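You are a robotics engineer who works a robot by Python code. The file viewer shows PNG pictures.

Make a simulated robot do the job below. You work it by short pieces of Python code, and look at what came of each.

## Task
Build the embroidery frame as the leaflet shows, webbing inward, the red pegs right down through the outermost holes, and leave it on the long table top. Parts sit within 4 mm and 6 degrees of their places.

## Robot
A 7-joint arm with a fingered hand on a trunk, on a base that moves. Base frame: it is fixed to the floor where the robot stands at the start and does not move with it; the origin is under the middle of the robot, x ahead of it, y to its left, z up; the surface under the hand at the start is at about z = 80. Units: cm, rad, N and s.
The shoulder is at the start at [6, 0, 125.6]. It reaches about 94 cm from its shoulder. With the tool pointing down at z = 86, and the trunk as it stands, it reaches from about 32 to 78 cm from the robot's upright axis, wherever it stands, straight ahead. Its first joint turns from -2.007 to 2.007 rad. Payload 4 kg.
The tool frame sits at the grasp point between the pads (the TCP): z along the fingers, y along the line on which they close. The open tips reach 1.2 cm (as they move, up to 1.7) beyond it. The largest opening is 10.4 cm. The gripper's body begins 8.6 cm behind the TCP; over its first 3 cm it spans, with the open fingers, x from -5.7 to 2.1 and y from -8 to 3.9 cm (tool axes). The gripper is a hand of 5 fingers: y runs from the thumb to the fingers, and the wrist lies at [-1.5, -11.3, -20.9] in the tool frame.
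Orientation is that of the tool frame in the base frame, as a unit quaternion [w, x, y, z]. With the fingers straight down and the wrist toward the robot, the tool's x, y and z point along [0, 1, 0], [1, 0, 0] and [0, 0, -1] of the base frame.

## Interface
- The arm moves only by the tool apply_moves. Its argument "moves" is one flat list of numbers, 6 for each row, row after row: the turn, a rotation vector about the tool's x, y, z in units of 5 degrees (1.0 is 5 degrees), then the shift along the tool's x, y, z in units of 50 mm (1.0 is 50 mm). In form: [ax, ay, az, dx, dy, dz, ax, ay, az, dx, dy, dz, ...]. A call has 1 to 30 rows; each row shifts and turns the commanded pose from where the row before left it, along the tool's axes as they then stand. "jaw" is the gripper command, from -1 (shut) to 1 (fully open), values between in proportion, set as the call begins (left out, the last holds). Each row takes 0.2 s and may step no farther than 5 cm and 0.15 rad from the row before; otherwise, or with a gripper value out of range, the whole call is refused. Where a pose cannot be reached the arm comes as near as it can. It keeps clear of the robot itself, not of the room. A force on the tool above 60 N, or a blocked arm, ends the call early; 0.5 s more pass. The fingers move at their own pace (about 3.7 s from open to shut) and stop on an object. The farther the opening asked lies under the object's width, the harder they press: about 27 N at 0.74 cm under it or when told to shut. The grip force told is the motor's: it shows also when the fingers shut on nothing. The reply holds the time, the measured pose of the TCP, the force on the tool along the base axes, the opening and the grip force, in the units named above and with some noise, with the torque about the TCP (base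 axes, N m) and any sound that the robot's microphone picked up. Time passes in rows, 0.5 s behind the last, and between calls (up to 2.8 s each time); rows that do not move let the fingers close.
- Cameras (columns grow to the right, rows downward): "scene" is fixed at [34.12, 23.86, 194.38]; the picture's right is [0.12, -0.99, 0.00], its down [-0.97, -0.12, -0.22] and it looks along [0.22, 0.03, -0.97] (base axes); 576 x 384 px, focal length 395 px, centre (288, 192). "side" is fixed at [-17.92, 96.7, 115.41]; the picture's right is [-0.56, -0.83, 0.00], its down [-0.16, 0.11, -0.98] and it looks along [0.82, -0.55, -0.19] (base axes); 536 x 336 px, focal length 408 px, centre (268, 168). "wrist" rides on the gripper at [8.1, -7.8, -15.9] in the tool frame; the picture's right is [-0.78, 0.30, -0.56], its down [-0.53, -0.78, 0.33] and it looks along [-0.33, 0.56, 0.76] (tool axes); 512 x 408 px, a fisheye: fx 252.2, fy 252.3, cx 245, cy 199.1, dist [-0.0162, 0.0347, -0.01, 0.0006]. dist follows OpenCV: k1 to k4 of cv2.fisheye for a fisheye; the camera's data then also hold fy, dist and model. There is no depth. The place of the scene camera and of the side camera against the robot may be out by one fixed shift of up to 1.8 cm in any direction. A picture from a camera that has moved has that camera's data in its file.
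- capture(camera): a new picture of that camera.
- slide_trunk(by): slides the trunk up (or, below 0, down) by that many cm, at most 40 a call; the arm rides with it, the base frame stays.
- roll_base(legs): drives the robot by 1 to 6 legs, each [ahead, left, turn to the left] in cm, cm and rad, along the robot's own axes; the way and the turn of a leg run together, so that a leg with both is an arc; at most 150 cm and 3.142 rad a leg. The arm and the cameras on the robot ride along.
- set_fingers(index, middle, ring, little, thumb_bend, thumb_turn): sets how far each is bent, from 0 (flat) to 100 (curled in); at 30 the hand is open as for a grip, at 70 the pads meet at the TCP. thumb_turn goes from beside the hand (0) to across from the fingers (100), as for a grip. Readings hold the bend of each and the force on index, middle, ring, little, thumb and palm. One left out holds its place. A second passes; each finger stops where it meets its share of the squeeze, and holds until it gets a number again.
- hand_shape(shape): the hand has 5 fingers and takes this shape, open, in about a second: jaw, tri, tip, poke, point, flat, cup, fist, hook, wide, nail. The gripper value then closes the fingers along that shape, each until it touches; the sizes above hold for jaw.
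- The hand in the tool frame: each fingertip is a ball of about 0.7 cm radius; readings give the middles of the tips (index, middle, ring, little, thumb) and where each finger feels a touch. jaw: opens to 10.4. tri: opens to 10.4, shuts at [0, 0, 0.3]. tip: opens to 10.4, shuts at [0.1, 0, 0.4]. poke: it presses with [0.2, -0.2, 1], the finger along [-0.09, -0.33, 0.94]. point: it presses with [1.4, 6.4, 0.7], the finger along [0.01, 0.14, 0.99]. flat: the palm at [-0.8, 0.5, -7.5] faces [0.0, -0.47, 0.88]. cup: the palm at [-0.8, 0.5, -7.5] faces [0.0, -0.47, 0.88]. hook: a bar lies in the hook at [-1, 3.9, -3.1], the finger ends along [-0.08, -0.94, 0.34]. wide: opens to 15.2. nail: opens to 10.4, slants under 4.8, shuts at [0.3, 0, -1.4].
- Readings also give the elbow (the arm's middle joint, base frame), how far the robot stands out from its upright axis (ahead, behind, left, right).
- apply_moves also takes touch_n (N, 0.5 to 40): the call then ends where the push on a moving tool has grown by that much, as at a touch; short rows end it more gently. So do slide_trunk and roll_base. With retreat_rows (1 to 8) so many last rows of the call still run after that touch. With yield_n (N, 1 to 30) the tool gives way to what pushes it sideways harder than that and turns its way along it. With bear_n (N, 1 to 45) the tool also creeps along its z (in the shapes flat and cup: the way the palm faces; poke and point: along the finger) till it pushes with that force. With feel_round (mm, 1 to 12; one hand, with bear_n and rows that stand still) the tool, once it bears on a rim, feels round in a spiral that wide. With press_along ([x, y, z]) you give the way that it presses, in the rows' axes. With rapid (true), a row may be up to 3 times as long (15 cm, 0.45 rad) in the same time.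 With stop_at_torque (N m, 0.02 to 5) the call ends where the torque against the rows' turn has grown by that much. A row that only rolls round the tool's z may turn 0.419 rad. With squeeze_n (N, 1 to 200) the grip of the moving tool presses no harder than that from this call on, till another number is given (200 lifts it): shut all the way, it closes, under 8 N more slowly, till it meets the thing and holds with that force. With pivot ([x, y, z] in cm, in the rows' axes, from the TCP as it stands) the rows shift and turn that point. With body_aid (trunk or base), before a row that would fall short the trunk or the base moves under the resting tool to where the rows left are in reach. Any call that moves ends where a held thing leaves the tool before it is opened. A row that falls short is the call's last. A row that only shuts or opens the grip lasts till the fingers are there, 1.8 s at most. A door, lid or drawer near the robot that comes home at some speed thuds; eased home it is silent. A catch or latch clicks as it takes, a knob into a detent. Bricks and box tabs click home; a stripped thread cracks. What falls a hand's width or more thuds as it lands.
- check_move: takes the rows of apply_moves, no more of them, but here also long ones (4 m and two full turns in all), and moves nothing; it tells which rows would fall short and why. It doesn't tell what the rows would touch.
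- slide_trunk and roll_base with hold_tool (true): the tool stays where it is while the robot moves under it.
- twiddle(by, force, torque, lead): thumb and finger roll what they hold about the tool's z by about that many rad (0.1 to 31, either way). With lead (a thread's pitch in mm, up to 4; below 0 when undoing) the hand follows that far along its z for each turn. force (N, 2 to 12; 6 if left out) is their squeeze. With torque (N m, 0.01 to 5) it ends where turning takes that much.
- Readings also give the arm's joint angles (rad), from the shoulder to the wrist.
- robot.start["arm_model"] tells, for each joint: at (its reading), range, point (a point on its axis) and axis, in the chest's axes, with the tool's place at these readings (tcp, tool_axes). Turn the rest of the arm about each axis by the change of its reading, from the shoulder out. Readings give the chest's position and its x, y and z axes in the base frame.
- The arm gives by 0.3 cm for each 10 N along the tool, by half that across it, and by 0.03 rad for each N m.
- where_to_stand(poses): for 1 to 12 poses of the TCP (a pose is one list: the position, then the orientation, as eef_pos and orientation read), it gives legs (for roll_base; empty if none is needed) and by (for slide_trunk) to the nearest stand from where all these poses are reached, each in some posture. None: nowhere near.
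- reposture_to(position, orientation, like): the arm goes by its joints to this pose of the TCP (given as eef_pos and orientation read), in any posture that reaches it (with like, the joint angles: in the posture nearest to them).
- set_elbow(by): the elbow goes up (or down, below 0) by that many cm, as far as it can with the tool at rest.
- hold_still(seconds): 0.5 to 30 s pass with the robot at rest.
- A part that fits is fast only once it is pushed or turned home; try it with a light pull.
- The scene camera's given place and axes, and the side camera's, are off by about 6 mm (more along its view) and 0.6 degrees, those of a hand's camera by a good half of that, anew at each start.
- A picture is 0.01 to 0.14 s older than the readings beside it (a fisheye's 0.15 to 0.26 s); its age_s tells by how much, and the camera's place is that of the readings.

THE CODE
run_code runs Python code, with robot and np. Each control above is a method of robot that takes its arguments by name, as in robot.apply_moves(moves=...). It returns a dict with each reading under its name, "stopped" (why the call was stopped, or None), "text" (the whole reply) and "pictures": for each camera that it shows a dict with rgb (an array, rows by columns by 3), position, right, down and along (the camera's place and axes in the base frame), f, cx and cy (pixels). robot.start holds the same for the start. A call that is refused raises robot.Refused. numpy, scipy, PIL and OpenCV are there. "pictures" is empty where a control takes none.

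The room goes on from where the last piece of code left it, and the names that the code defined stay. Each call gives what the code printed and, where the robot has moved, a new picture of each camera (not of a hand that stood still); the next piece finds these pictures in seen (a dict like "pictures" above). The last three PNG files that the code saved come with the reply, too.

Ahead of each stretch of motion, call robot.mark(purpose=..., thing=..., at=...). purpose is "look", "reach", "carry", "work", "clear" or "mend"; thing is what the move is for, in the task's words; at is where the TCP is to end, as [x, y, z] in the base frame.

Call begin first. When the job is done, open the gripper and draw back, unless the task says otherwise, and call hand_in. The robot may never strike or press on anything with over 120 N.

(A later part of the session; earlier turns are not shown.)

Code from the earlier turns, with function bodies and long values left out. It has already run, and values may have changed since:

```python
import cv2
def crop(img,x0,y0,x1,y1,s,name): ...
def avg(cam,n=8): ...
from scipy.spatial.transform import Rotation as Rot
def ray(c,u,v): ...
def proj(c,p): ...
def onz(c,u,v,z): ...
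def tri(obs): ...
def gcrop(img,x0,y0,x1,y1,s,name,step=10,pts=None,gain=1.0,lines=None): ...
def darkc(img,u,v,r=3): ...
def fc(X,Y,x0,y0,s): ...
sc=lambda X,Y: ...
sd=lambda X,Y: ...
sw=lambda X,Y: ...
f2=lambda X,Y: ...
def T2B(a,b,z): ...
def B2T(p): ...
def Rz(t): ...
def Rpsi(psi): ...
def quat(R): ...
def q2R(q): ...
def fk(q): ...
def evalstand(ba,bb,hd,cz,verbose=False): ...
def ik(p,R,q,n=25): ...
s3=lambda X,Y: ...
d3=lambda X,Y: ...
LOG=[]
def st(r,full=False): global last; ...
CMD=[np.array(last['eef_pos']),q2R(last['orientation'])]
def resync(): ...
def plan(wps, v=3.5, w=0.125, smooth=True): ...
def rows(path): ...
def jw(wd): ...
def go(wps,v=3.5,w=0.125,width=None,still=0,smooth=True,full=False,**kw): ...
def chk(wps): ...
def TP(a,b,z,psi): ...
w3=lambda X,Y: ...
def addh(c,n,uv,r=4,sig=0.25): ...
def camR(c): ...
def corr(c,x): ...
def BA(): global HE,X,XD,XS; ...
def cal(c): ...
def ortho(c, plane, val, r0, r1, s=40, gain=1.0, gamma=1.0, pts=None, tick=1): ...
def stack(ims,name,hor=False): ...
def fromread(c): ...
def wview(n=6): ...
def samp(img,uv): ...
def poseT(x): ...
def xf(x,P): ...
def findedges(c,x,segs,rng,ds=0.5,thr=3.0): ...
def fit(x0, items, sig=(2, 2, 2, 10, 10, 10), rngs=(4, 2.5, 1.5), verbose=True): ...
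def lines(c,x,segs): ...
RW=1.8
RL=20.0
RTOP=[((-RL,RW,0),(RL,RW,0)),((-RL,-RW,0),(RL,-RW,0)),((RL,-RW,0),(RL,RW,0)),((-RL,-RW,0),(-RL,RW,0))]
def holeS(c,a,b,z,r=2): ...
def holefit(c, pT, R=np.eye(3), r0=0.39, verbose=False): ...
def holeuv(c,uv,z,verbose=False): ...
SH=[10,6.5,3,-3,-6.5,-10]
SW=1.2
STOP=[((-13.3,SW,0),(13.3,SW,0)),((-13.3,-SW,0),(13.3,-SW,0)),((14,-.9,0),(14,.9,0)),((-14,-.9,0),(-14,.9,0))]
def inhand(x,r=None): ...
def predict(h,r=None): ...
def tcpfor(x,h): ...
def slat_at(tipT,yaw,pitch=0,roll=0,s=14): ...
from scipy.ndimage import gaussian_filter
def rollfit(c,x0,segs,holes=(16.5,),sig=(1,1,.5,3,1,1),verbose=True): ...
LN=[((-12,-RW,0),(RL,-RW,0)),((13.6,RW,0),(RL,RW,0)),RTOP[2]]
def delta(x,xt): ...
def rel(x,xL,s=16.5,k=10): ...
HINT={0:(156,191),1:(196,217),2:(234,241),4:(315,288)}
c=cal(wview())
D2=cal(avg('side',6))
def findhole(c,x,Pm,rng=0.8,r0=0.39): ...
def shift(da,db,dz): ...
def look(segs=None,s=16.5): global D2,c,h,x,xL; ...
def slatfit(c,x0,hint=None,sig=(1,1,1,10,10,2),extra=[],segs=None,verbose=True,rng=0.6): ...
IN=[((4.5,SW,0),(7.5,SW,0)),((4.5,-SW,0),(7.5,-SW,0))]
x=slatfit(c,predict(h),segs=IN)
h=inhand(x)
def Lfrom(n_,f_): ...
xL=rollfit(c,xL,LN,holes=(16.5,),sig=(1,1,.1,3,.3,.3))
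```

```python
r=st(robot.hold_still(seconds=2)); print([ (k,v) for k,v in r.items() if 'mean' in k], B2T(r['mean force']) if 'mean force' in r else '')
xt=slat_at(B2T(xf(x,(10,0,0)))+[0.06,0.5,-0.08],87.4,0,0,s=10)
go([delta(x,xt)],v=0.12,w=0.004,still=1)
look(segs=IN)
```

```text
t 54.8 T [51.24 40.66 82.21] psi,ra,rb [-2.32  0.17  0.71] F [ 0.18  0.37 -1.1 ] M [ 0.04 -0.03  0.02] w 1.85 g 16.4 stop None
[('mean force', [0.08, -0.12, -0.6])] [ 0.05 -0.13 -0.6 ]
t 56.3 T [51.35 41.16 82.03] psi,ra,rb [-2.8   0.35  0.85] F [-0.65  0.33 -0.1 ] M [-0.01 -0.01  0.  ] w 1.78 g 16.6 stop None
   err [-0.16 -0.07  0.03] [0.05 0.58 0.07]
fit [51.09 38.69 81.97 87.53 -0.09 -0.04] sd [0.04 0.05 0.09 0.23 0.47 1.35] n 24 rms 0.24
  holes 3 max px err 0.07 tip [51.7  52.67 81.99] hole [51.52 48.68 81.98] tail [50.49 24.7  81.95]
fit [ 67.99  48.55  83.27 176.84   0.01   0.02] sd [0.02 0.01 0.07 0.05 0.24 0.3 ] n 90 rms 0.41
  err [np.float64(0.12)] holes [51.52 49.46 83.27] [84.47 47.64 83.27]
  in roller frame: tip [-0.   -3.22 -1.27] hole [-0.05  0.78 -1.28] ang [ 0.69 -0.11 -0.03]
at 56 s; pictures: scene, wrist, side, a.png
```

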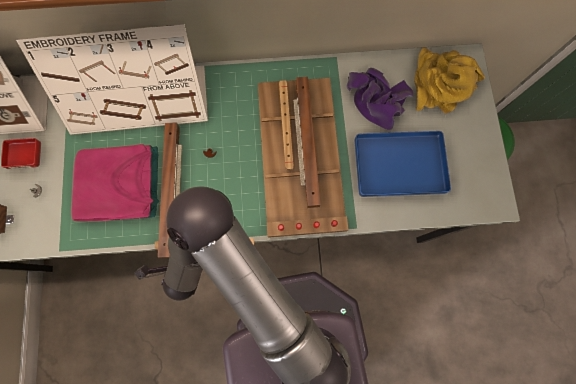

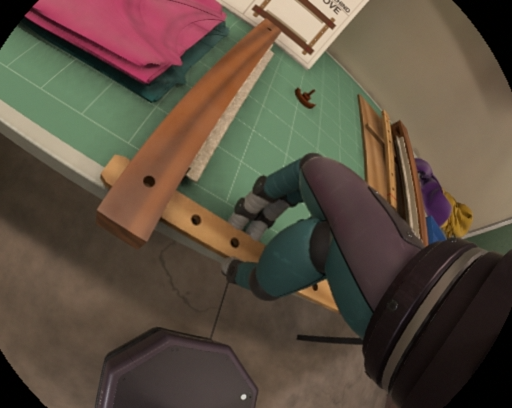

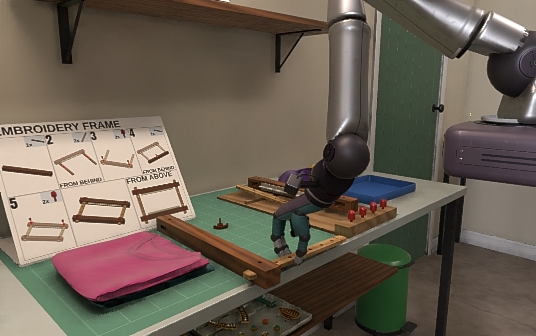

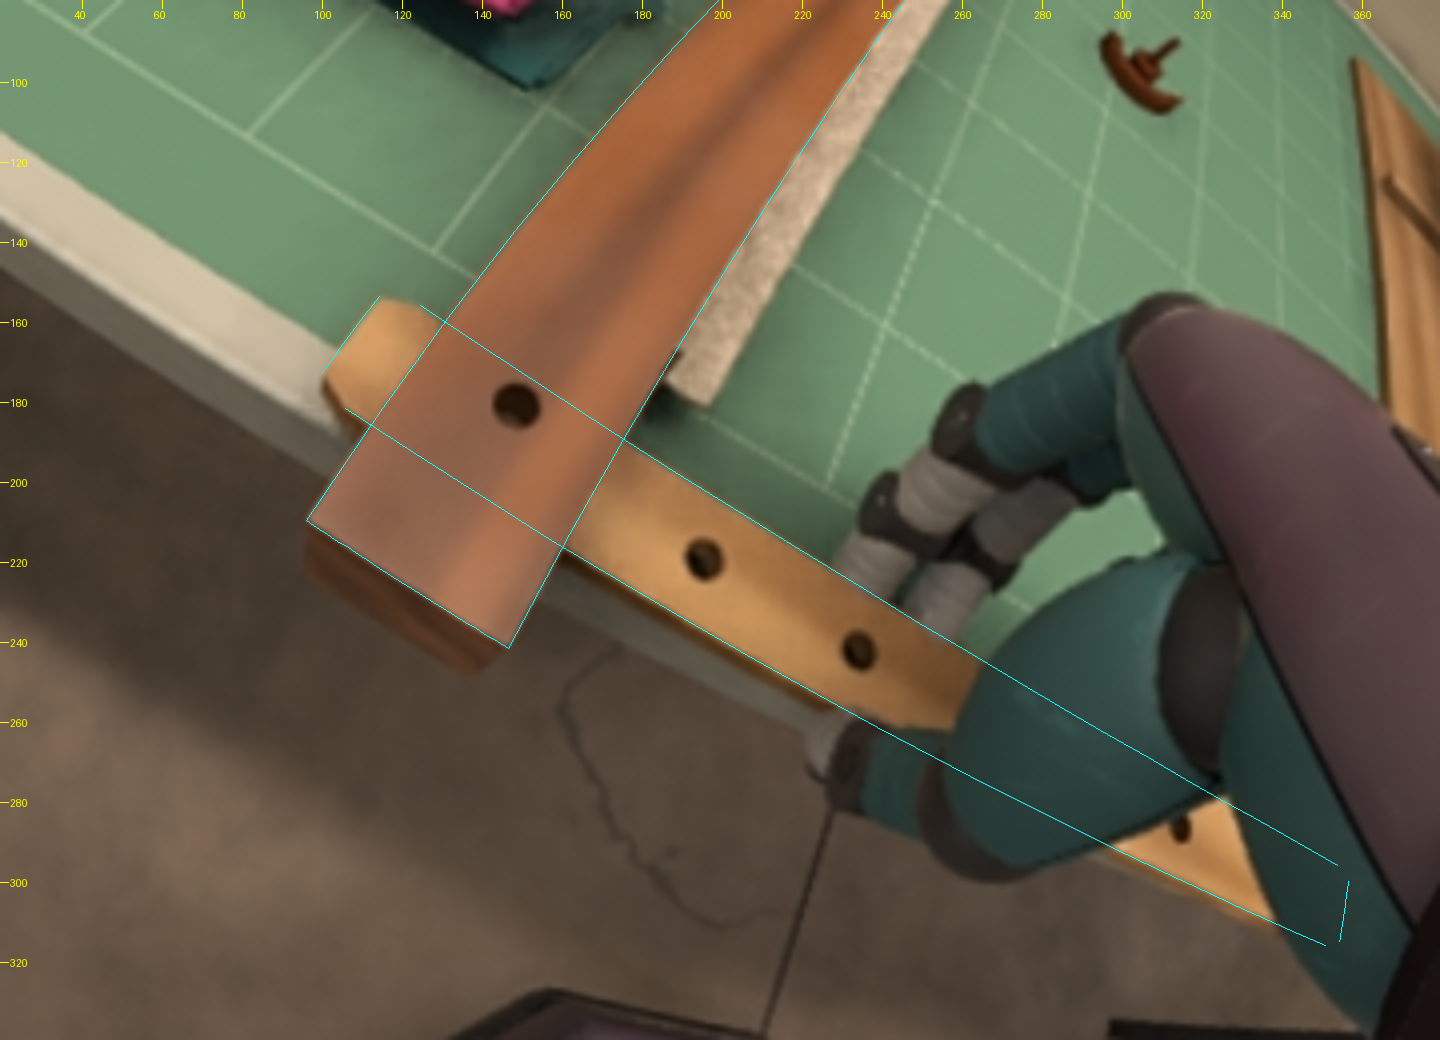

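```python
def farS():
    S2=cal(avg('scene',4)); print('  scene far hole',holeS(S2,*B2T(xf(xL,(-16.5,0,0)))[:2],83.3))
farS()
go([shift(0.03,0.72,0)],v=0.25,still=1)
look(segs=IN); farS()
```

```text
scene far hole [84.54 47.55 83.3 ]
t 57.4 T [51.34 41.75 82.09] psi,ra,rb [-2.8  0.2  0.3] F [-0.37  0.18  0.7 ] M [-0.   -0.01  0.01] w 1.78 g 15.8 stop None
   err [-0.19 -0.21  0.09] [-0.1   0.03  0.07]
fit [51.09 39.28 82.03 87.48  0.05 -0.45] sd [0.04 0.04 0.09 0.23 0.47 1.34] n 24 rms 0.24
  holes 3 max px err 0.08 tip [51.7  53.26 82.02] hole [51.53 49.27 82.02] tail [50.47 25.29 82.05]
fit [ 67.98  48.49  83.29 176.87   0.     0.01] sd [0.02 0.01 0.07 0.04 0.24 0.3 ] n 90 rms 0.4
  err [np.float64(0.07)] holes [51.5  49.4  83.29] [84.45 47.59 83.29]
  in roller frame: tip [ 0.01 -3.87 -1.27] hole [-0.04  0.13 -1.26] ang [ 0.61  0.04 -0.45]
  scene far hole [84.54 47.55 83.3 ]
at 57 s; pictures: scene, wrist, side, a.png
```

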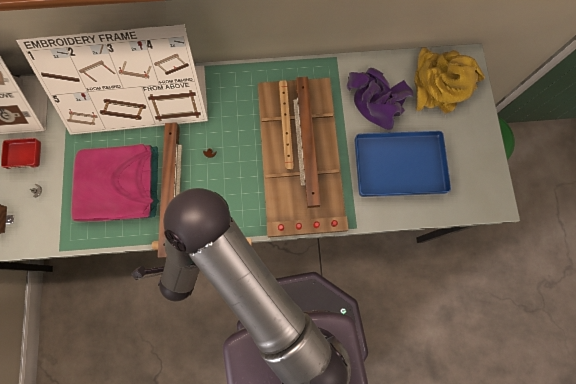

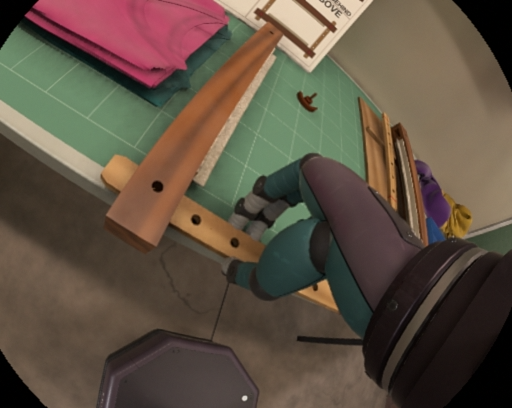

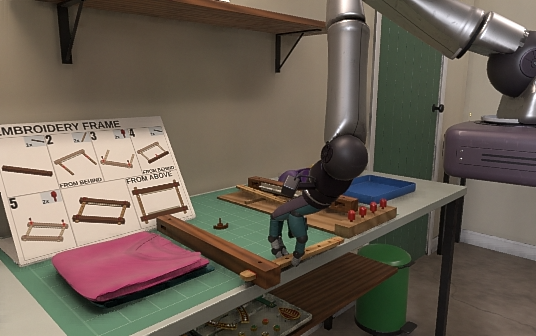

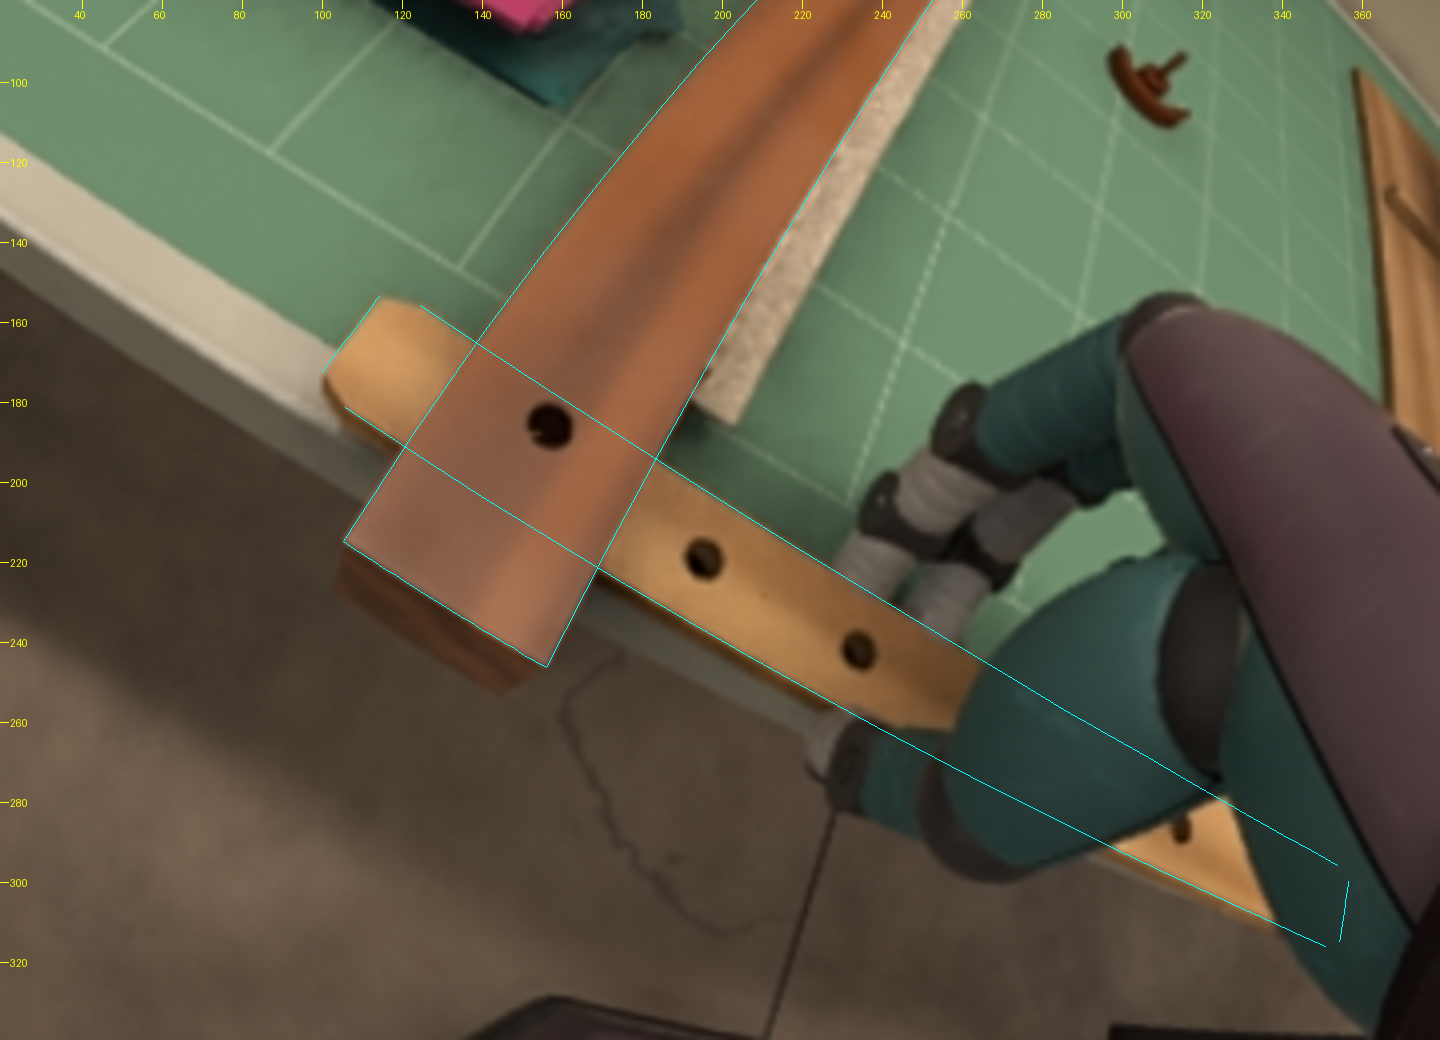

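```python
go([shift(0.0,0.14,-0.04)],v=0.25,still=1)
look(segs=IN); farS()
ortho(c,'z',82.03,(46,57),(43,55),80,1.4).save('b.png')
```

```text
t 58.0 T [51.37 41.96 82.06] psi,ra,rb [-2.8  0.2  0.3] F [-0.67 -0.27  0.4 ] M [ 0.04  0.02 -0.01] w 1.78 g 16.2 stop None
   err [-0.17 -0.13  0.1 ] [-0.1   0.03  0.07]
fit [51.13 39.48 81.96 87.48 -0.4  -0.5 ] sd [0.04 0.05 0.1  0.24 0.48 1.36] n 24 rms 0.29
  holes 3 max px err 0.11 tip [51.74 53.46 82.05] hole [51.57 49.47 82.03] tail [50.51 25.49 81.86]
fit [ 68.    48.53  83.29 176.91  -0.03   0.03] sd [0.02 0.01 0.07 0.04 0.24 0.3 ] n 90 rms 0.26
  err [np.float64(0.14)] holes [51.52 49.42 83.3 ] [84.47 47.64 83.28]
  in roller frame: tip [-0.   -4.05 -1.25] hole [-0.04 -0.05 -1.28] ang [ 0.57 -0.43 -0.53]
  scene far hole [84.55 47.55 83.3 ]
at 58 s; pictures: scene, wrist, side, a.png, b.png
```

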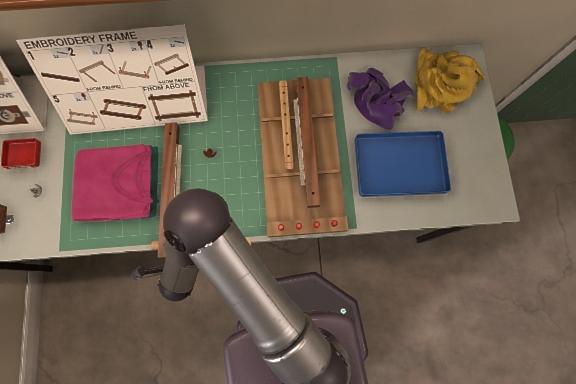

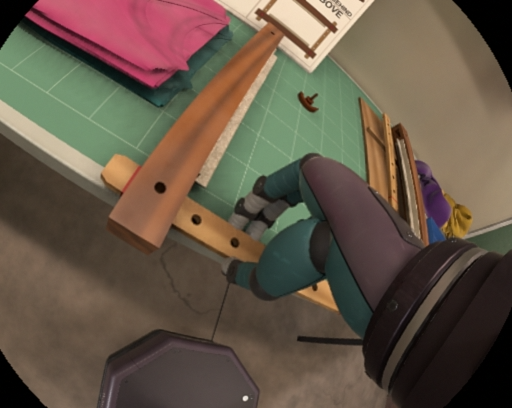

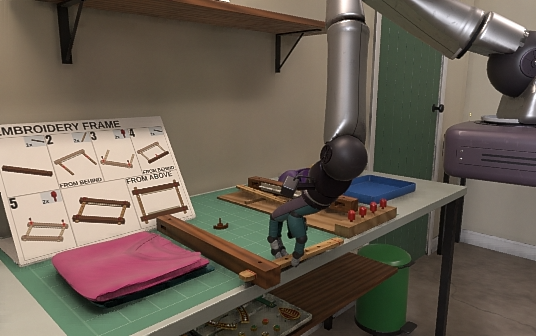

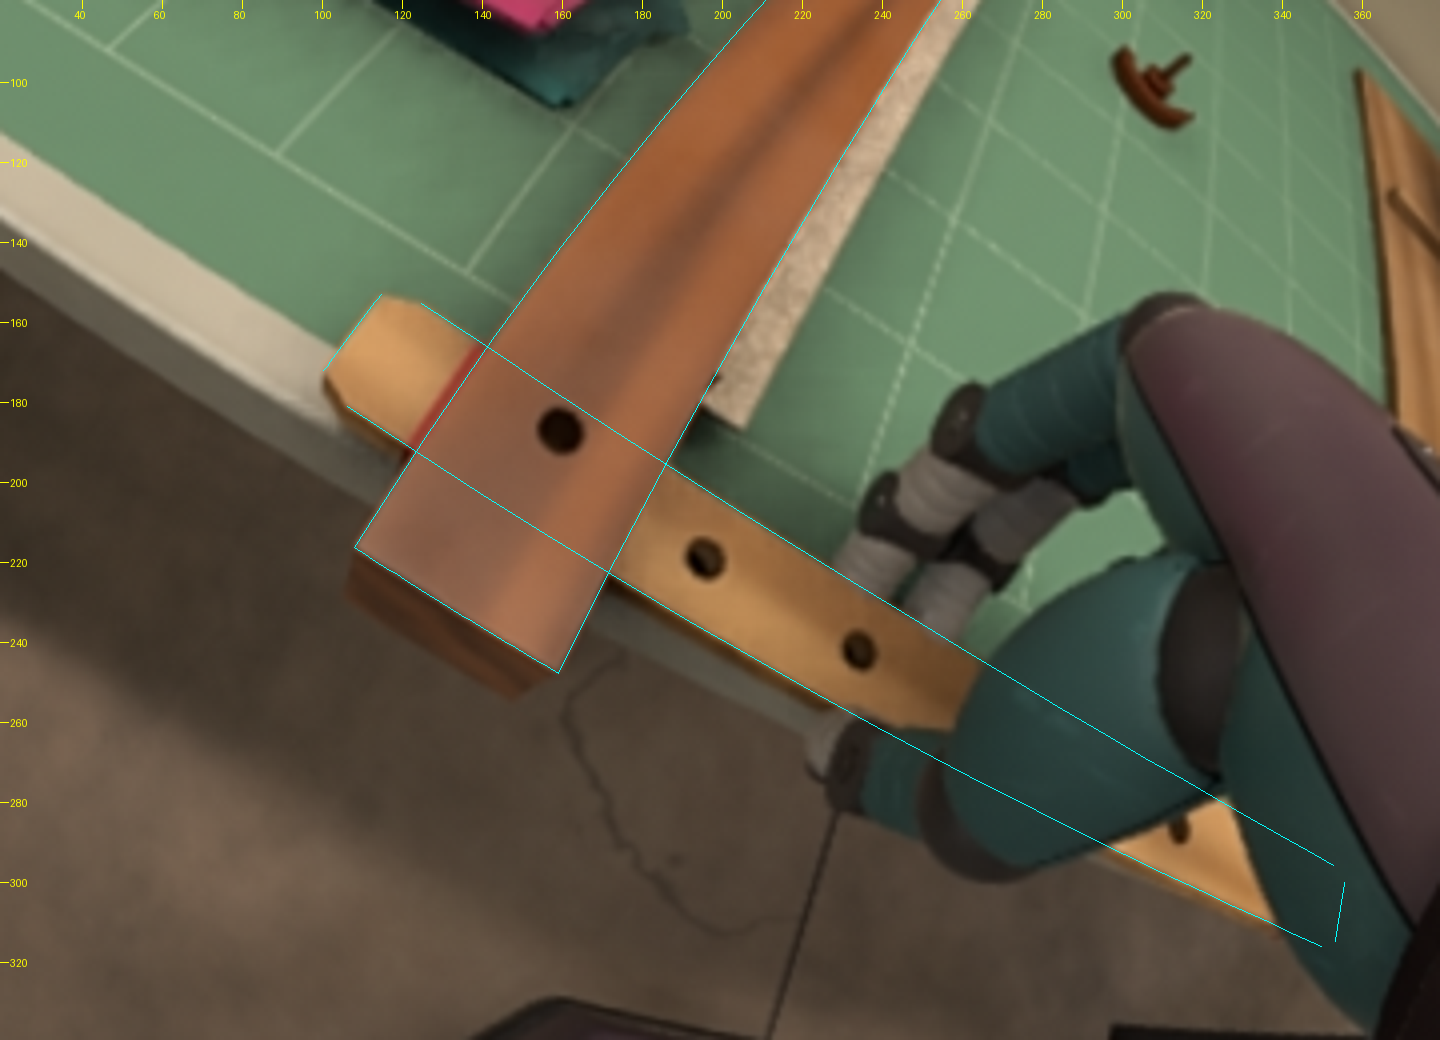

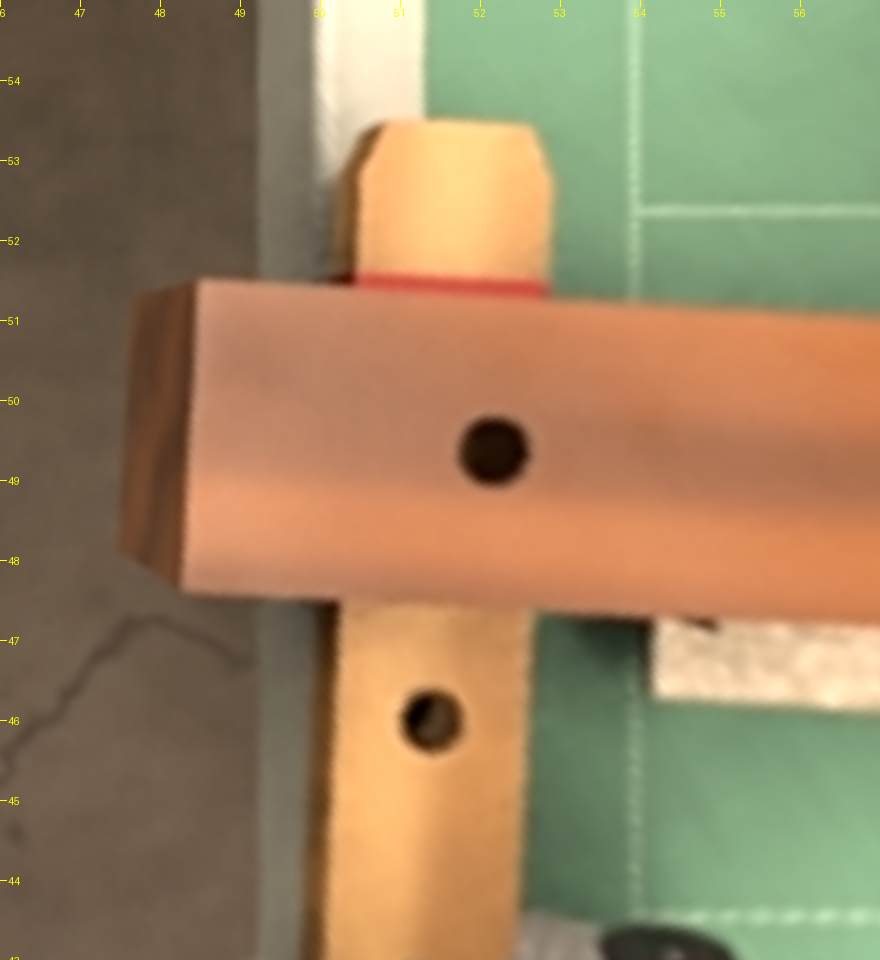

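```python
robot.mark(purpose='clear',thing='first slat',at=list(T2B(51.4,42,86)))
go([],still=3,width=3.5)
go([shift(0,0,3)],v=1)
c=cal(wview()); WA1=c
xs=x.copy(); xs[4]=-1.5; xs[2]-=0.25
hint={i:proj(c,xf(xs,(SH[i],0,0))) for i in (1,2)}
gcrop(c['rgb'],20,80,380,380,4,'b.png',20,lines=lines(c,xs,STOP))
robot.mark(purpose='reach',thing='second slat',at=list(T2B(82.9,12.9,82.3)))
Rb=Rot.from_rotvec(T2B(0,-np.radians(3.8),0)).as_matrix()@Rpsi(90)
go([TP(56,38,88.5,12),(T2B(81,15,89),Rz(-0.1)@Rb),(T2B(83.1,13.9,85.8),Rb)],width=3.1,full=True)
c=cal(wview()); crop(c['rgb'],0,0,512,408,3,'a.png')
D2=cal(avg('side',8)); S2=cal(avg('scene',8)); gcrop(D2['rgb'],230,200,370,300,9,'c.png',lines=lines(D2,x,STOP)+lines(D2,xL,RTOP))
```

```text
t 59.7 T [51.35 41.99 82.05] psi,ra,rb [-2.8  0.2  0.3] F [ 0.61 -0.53 -0.8 ] M [ 0.01 -0.04 -0.02] w 3.42 g 0.1 stop None
   err [-0.19 -0.11  0.09] [-0.1   0.03  0.07]
t 61.0 T [51.4  42.02 85.06] psi,ra,rb [-2.8   0.13  0.39] F [-0.23  0.86 -0.7 ] M [0.   0.01 0.02] w 3.42 g 0.1 stop None
   err [-0.14 -0.08  0.1 ] [-0.17  0.12  0.07]
t 64.9 T [82.95 14.   85.62] psi,ra,rb [89.85 -0.   -3.45] F [ 0.51 -0.51 -0.7 ] M [ 0.03 -0.02  0.  ] w 3.03 g 0.0 stop None
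clock: 64.9
eef_pos: [78.55, 30.12, 85.62]
orientation: [0.03, -0.098, 0.995, 0.003]
ft_force: [0.6, -0.4, -0.7]
ft_torque: [0.03, -0.01, 0.0]
width: 3.03
finger_force: 0.0
shape: tri
bend: [57.0, 58.0, 95.0, 96.0, 57.0, 100.0]
finger forces: [0.0, 0.1, 0.0, 0.0, 0.0, 0.1]
fingertips: [[0.83, 2.25, 0.52], [-0.92, 2.26, 0.4], [-2.47, -0.68, -5.51], [-3.74, -0.72, -6.16], [0.04, -2.33, 0.32]]
joint angles: [0.642, 1.494, 0.953, 0.923, -0.379, 1.028, -1.679]
elbow: [52.25, 4.7, 121.2]
joints allow a turn about the tool's z of: [4.189, -0.873]
trunk travel left (down, up): [-76.6, 22.4]
robot x, y, heading: [13.51, 14.24, 0.306]
stands out: [72.6, 27.6, 27.6, 29.0]
chest position: [13.84, 14.62, 118.62]
chest axes: [[0.9538, 0.3005, -0.0021], [-0.3005, 0.9538, 0.0002], [0.0021, 0.0004, 1.0]]
   err [-0.15  0.1  -0.18] [ 0.01  0.35 -0.15]
at 65 s; pictures: scene, wrist, side, b.png, a.png, c.png
```

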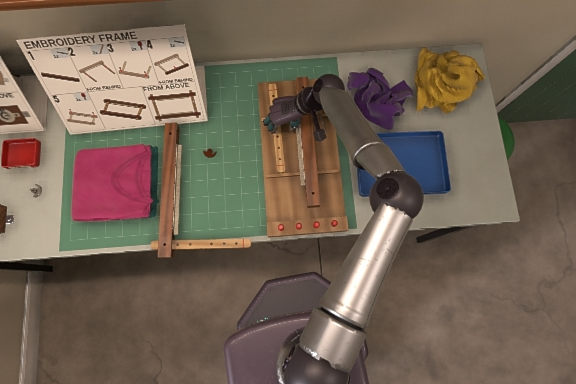

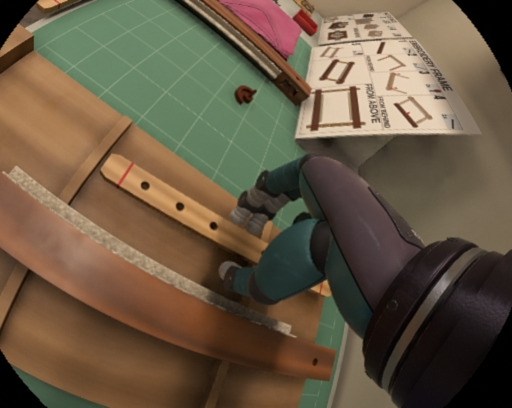

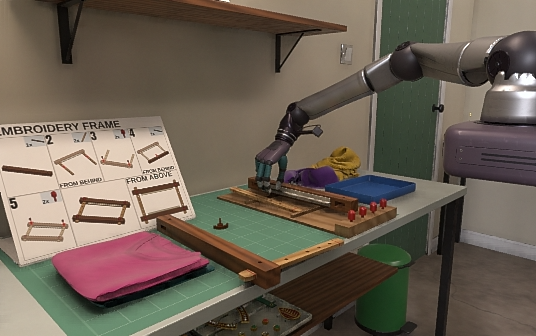

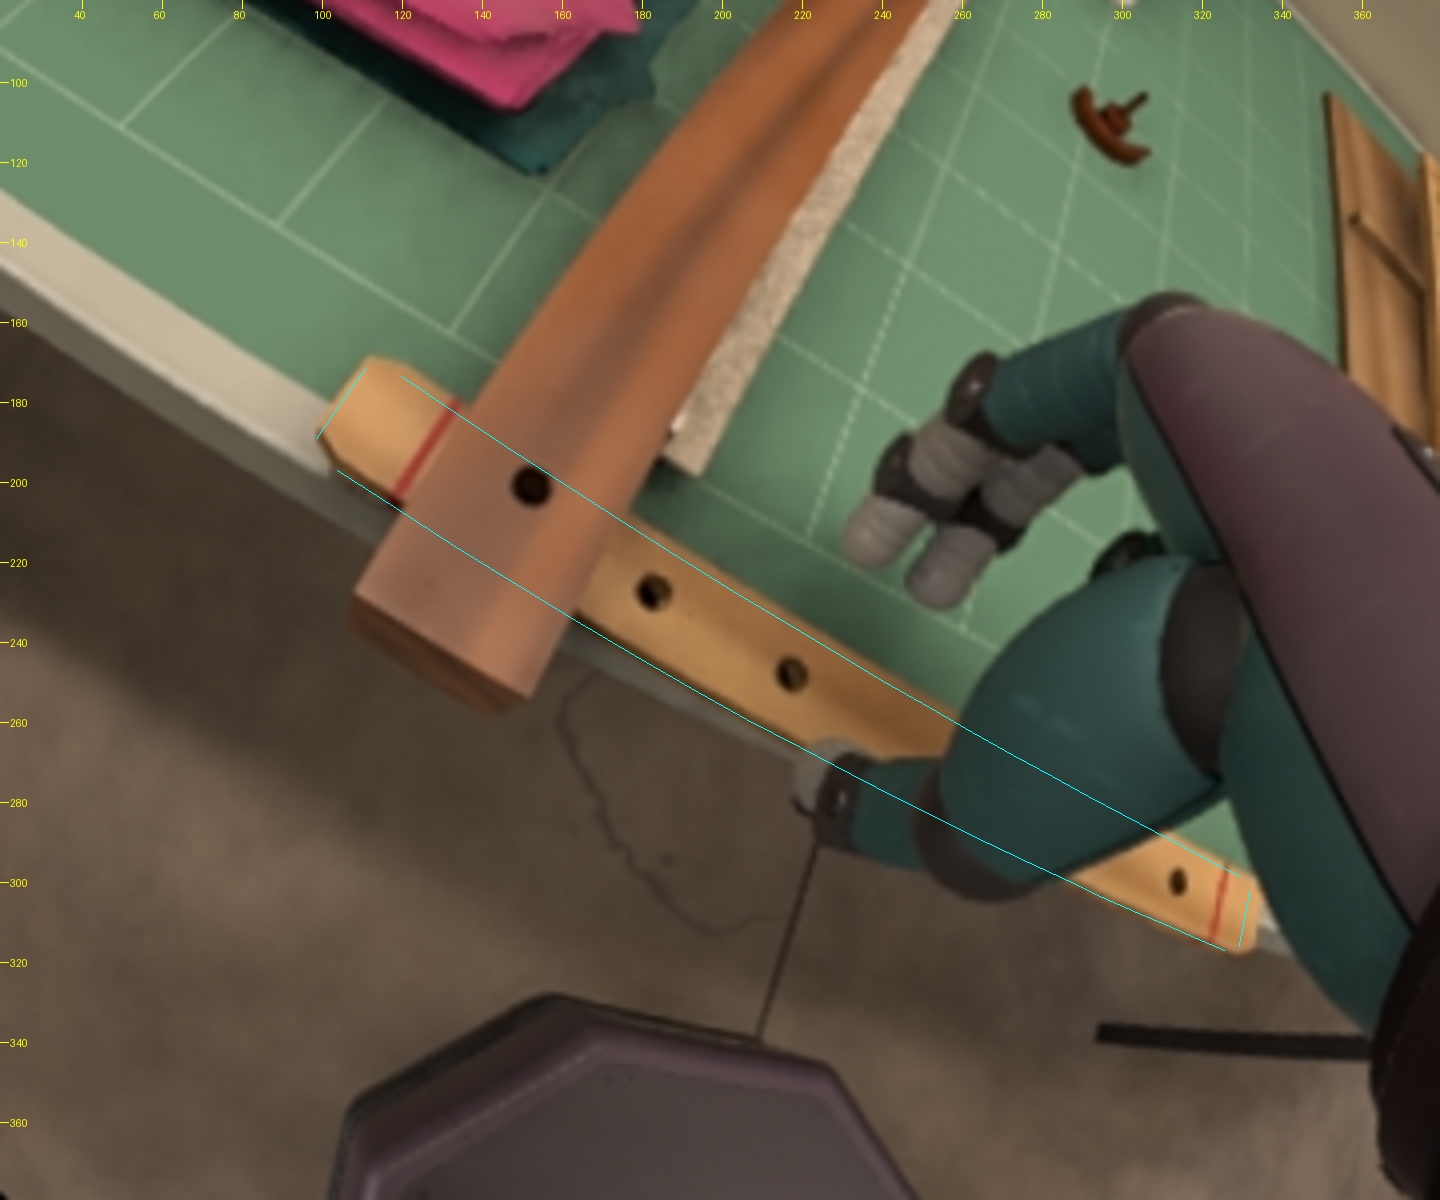

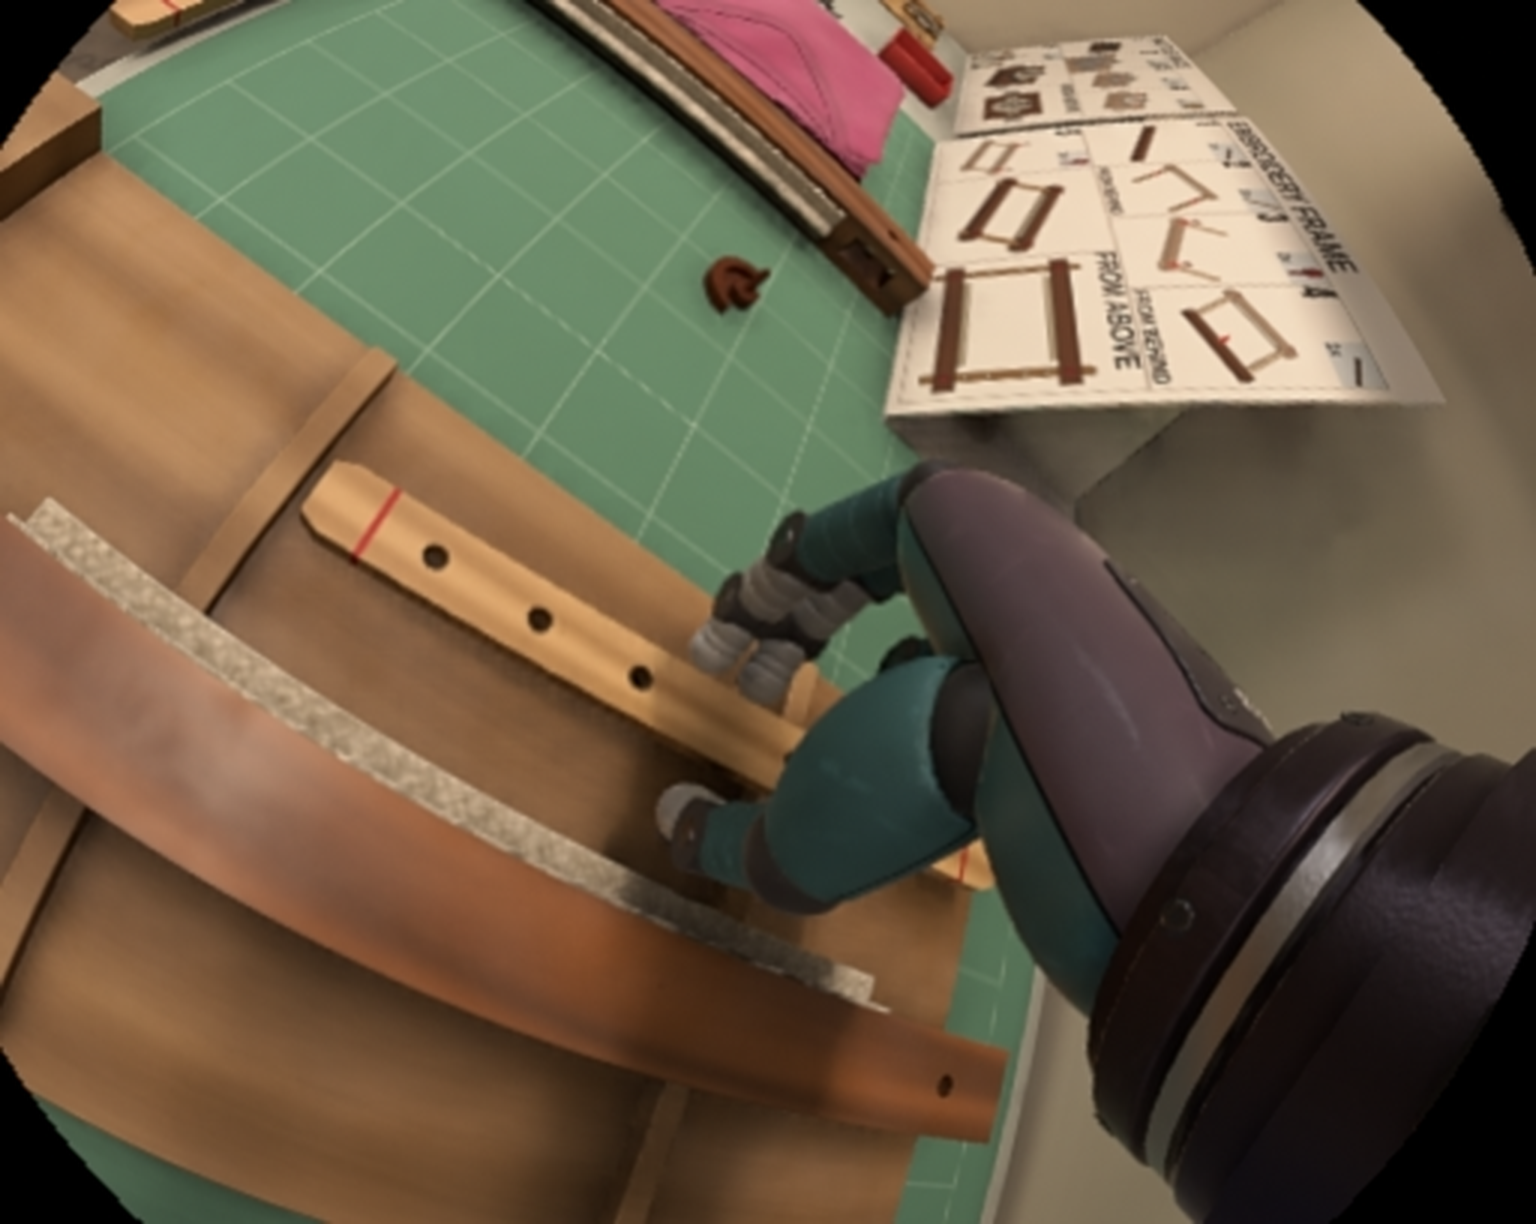

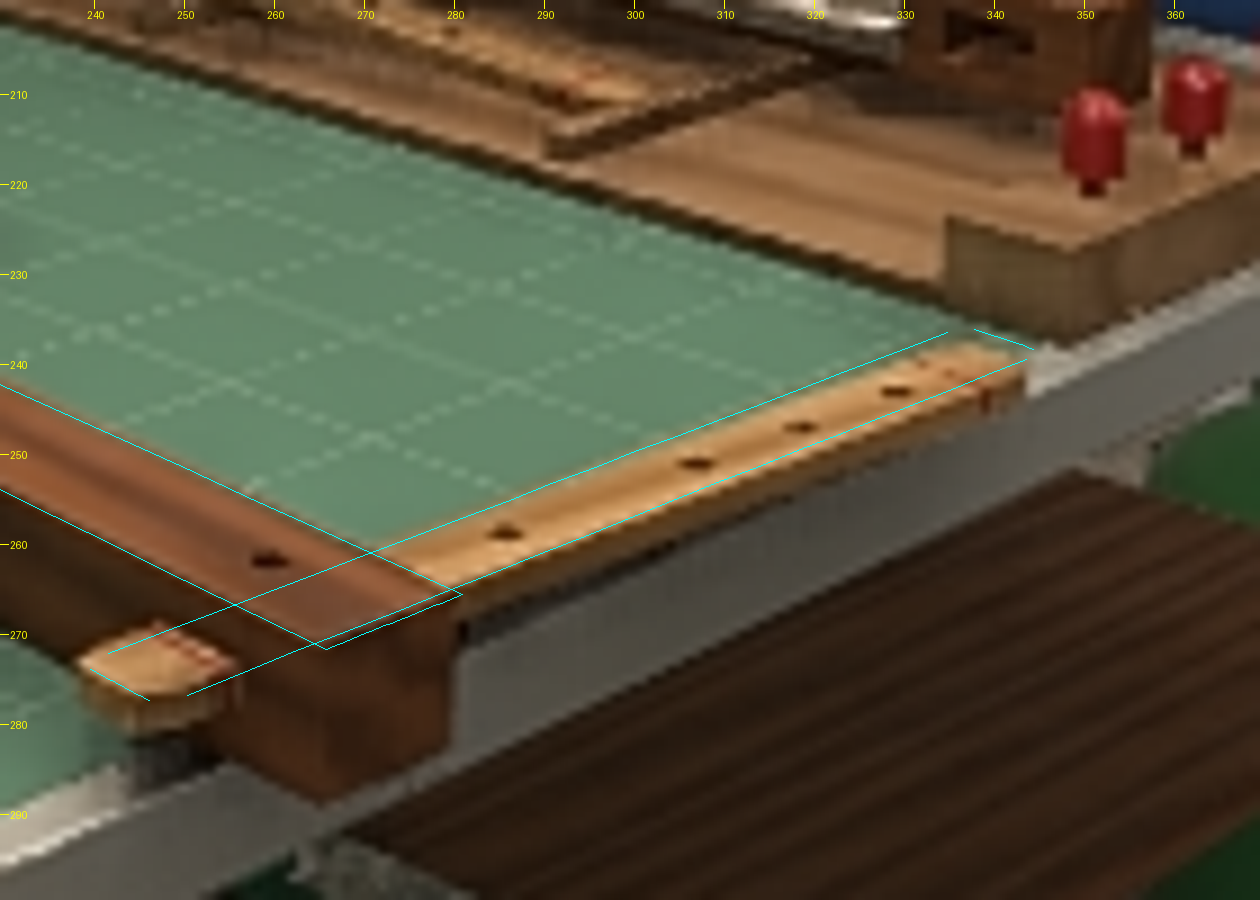

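```python
hb={0:w3(435,557),1:w3(540,618),2:w3(640,677)}
xb=slatfit(c,[84.5,15.8,82.4,180,3.8,0],hint=hb,sig=(1,1,1,10,10,.5))
pts=[((SH[i],0,0),hb[i]) for i in hb]
ps=[((SH[i],0,0),darkc(S2['rgb'],*proj(S2,xf(xb,(SH[i],0,0))),2)) for i in (0,1,2)]
xb=fit(np.r_[xb[:4],3.5,0],[(c,[((5,SW,0),(13,SW,0)),((3,-SW,0),(13,-SW,0)),((-13,-SW,0),(-10,-SW,0))],pts,1.5)],sig=(1,1,1,3,.3,.3),rngs=(0,2,1.5)); print('grip pt',B2T(xf(xb,(2.5,0,0))))
xb2=fit(xb,[(S2,[((9,SW,0),(13,SW,0)),((9,-SW,0),(13,-SW,0)),((-13,SW,0),(-10,SW,0)),((-13,-SW,0),(-10,-SW,0))],ps,1)],sig=(1,1,.01,3,.01,.01),rngs=(0,2,1.5))
# slat a and roller after release
xa=slatfit(WA1,xs,hint={1:(183,227),2:(217,248),5:(314,300)},segs=IN)
xLa=rollfit(WA1,xL,[((-2,-RW,0),(14.5,-RW,0)),((18.5,-RW,0),(RL,-RW,0)),((13.6,RW,0),(RL,RW,0)),RTOP[2]],holes=(16.5,),sig=(1,1,.3,3,.3,.3)); rel(xa,xLa)
pa=[((SH[i],0,0),darkc(S2['rgb'],*proj(S2,xf(xa,(SH[i],0,0))),2)) for i in (1,2,3,4,5)]
pd=[((SH[i],0,0),darkc(D2['rgb'],*uv,2)) for i,uv in ((2,(285.5,258.7)),(3,(306.7,251)),(4,(318.3,247)),(5,(329,243)))]
xa2=fit(xa,[(D2,[((-13,SW,0),(6,SW,0)),((-13,-SW,0),(6,-SW,0))],pd,1),(S2,None,pa,1)],sig=(1,1,1,3,5,1),rngs=(0,1.5)); print('tail',B2T(xf(xa2,(-14,0,0))),'hole',B2T(xf(xa2,(10,0,0))))
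ortho(S2,'z',82,(42,104),(-3,60),20,tick=2).save('a.png')
print([ (round(l['clock'],1),l.get('sound')) for l in LOG if l.get('sound')], set(k for l in LOG for k in l))
```

```text
fit [ 84.66  15.94  82.28 182.42   2.46  -0.3 ] sd [0.02 0.05 0.1  0.73 1.48 0.69] n 38 rms 0.32
  holes 3 max px err 0.15 tip [70.69 15.35 81.68] hole [74.68 15.52 81.85] tail [98.64 16.53 82.88]
fit [ 84.66  15.91  82.35 181.98   3.42  -0.23] sd [0.02 0.04 0.07 0.19 0.32 0.48] n 52 rms 0.6
grip pt [82.17 15.82 82.2 ]
fit [ 84.61  15.81  82.35 181.62   3.42  -0.23] sd [0.05 0.04 0.01 0.23 0.01 0.01] n 40 rms 0.26
fit [51.14 39.53 82.15 86.94 -0.84 -1.6 ] sd [0.05 0.05 0.12 0.2  0.45 1.78] n 24 rms 0.22
  holes 3 max px err 0.09 tip [51.89 53.51 82.35] hole [51.67 49.51 82.29] tail [50.39 25.55 81.94]
fit [ 68.06  48.4   83.64 176.82  -0.07   0.04] sd [0.03 0.02 0.11 0.07 0.3  0.3 ] n 62 rms 0.39
  err [np.float64(0.12)] holes [51.59 49.32 83.66] [84.54 47.49 83.62]
  in roller frame: tip [-0.07 -4.2  -1.3 ] hole [-0.07 -0.2  -1.36] ang [ 0.11 -0.88 -1.67]
fit [51.23 39.63 81.83 86.64 -1.14 -1.7 ] sd [0.04 0.04 0.03 0.38 0.27 0.73] n 100 rms 0.34
tail [50.41 25.65 81.55] hole [51.81 49.61 82.03]
[] {'mean force', 'shape', "joints allow a turn about the tool's z of", 'ft_torque', 'text', 'elbow', 'orientation', 'joint angles', 'finger forces', 'chest axes', 'ft_force', 'trunk travel left (down, up)', 'stands out', 'clock', 'stopped', 'chest position', 'bend', 'width', 'fingertips', 'finger_force', 'eef_pos', 'touch', 'robot x, y, heading'}
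at 65 s; pictures: a.png
```

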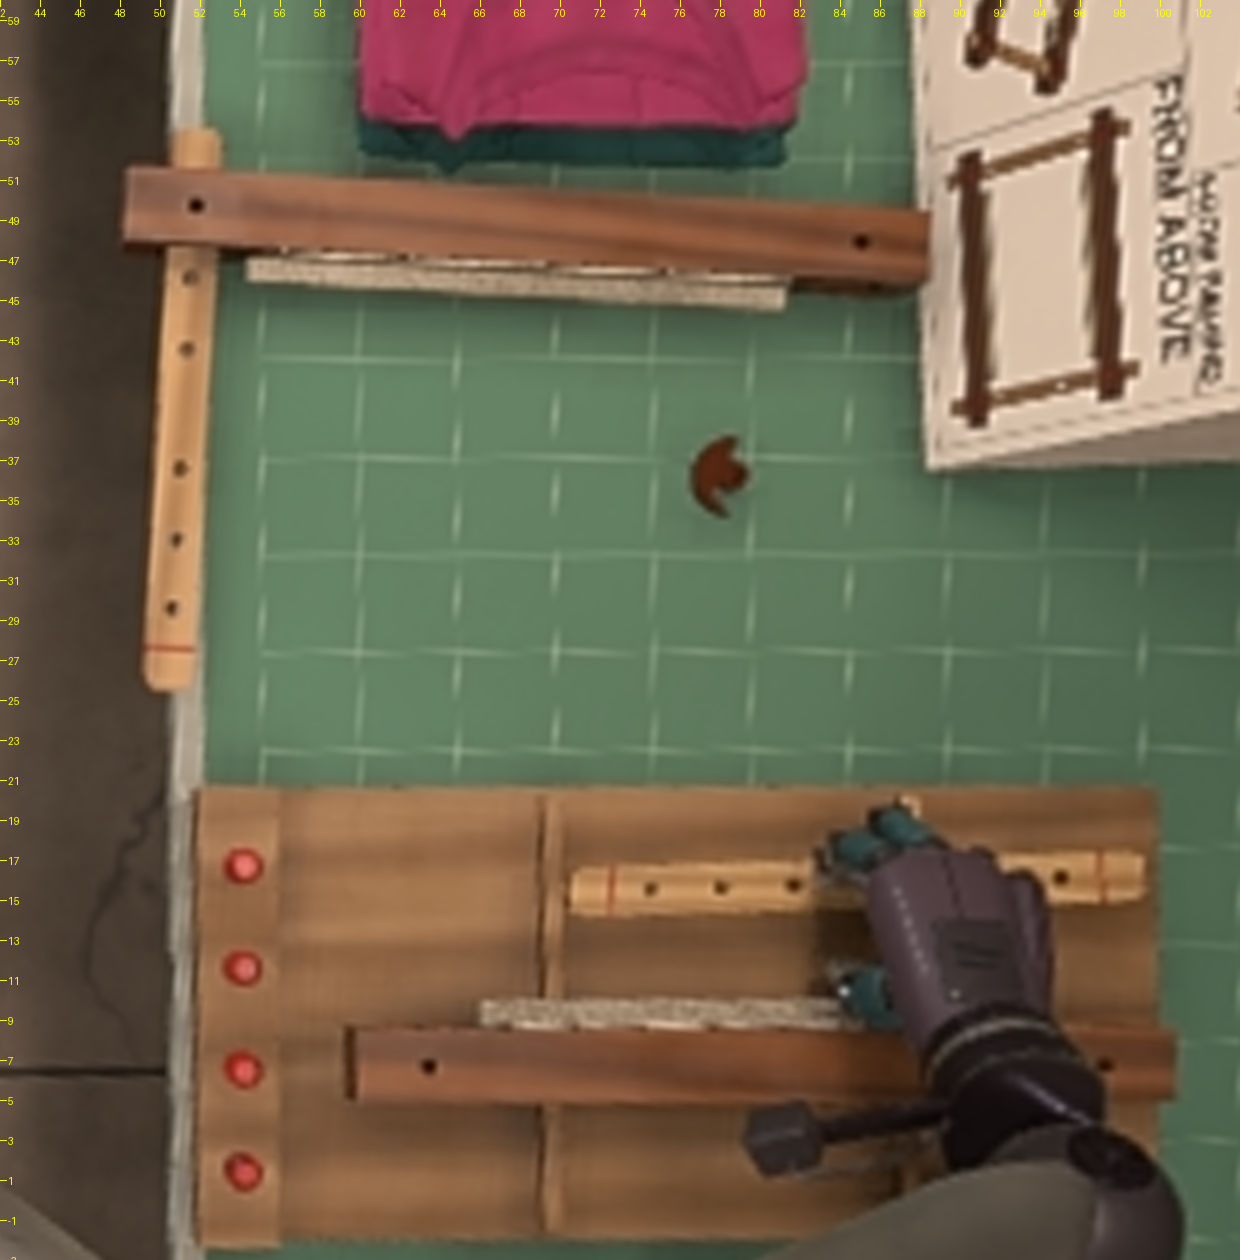

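```python
robot.mark(purpose='reach',thing='second slat',at=list(T2B(82.2,15.9,82.25)))
Rb=Rz(np.radians(2.2))@Rot.from_rotvec(T2B(0,-np.radians(3.9),0)).as_matrix()@Rpsi(90)
go([(T2B(82.3,15.95,84.3),Rb),(T2B(82.4,16.0,82.3),Rb)],v=0.7)
go([],still=4,jaw=-1,squeeze_n=16); print(last['touch'],last['finger forces'])
assert last['width']>1.5 and min(last['finger forces'][:2])>3
robot.mark(purpose='carry',thing='second slat',at=list(T2B(83.8,34,82.1)))
go([shift(0,0.1,1.5),TP(82,16.5,86.5,91)],v=1,still=1)
HINT={0:(156,191),1:(196,217),2:(234,241),4:(315,288)}
c=cal(wview()); gcrop(c['rgb'],20,80,380,340,4,'a.png',20)
x=slatfit(c,predict(h)); h=inhand(x); print(h[0],Rot.from_matrix(h[1]@np.diag([1,-1,-1])).as_euler('ZYX',degrees=True))
gcrop(c['rgb'],20,80,380,340,4,'a.png',20,lines=lines(c,x,STOP))
```

```text
t 67.0 T [82.24 15.9  82.33] psi,ra,rb [92.03  0.26 -3.81] F [ 0.1  -0.53  0.  ] M [0.03 0.01 0.  ] w 3.03 g 0.0 stop None
   err [-0.16 -0.1   0.03] [ 0.12  0.08 -0.16]
t 68.8 T [82.23 15.91 82.31] psi,ra,rb [92.03  0.26 -3.81] F [ 0.25 -0.77  0.  ] M [-0.    0.03  0.03] w 1.9 g 16.3 stop None
   err [-0.17 -0.09  0.01] [ 0.12  0.08 -0.16]
[[0.88, 1.15, 0.4], [-0.89, 1.13, 0.29], None, None, [-0.05, -1.34, 0.28]] [7.6, 7.0, 0.0, 0.1, 14.5, 0.1]
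t 70.7 T [81.95 16.6  86.56] psi,ra,rb [91.    0.03  0.34] F [-0.49  0.1  -0.8 ] M [-0.02  0.02  0.01] w 1.9 g 16.1 stop None
   err [-0.05  0.1   0.06] [0.03 0.34 0.  ]
weak hole 4 0.49050444
fit [  84.28   16.51   86.4  -179.96    0.33   -1.36] sd [0.02 0.04 0.08 0.57 1.19 1.16] n 38 rms 0.27
  holes 3 max px err 0.15 tip [70.28 16.5  86.32] hole [74.28 16.5  86.35] tail [98.28 16.52 86.48]
[-2.33 -0.13  0.14] [ 0.96 -0.67 -1.33]
at 71 s; pictures: scene, wrist, side, a.png
```

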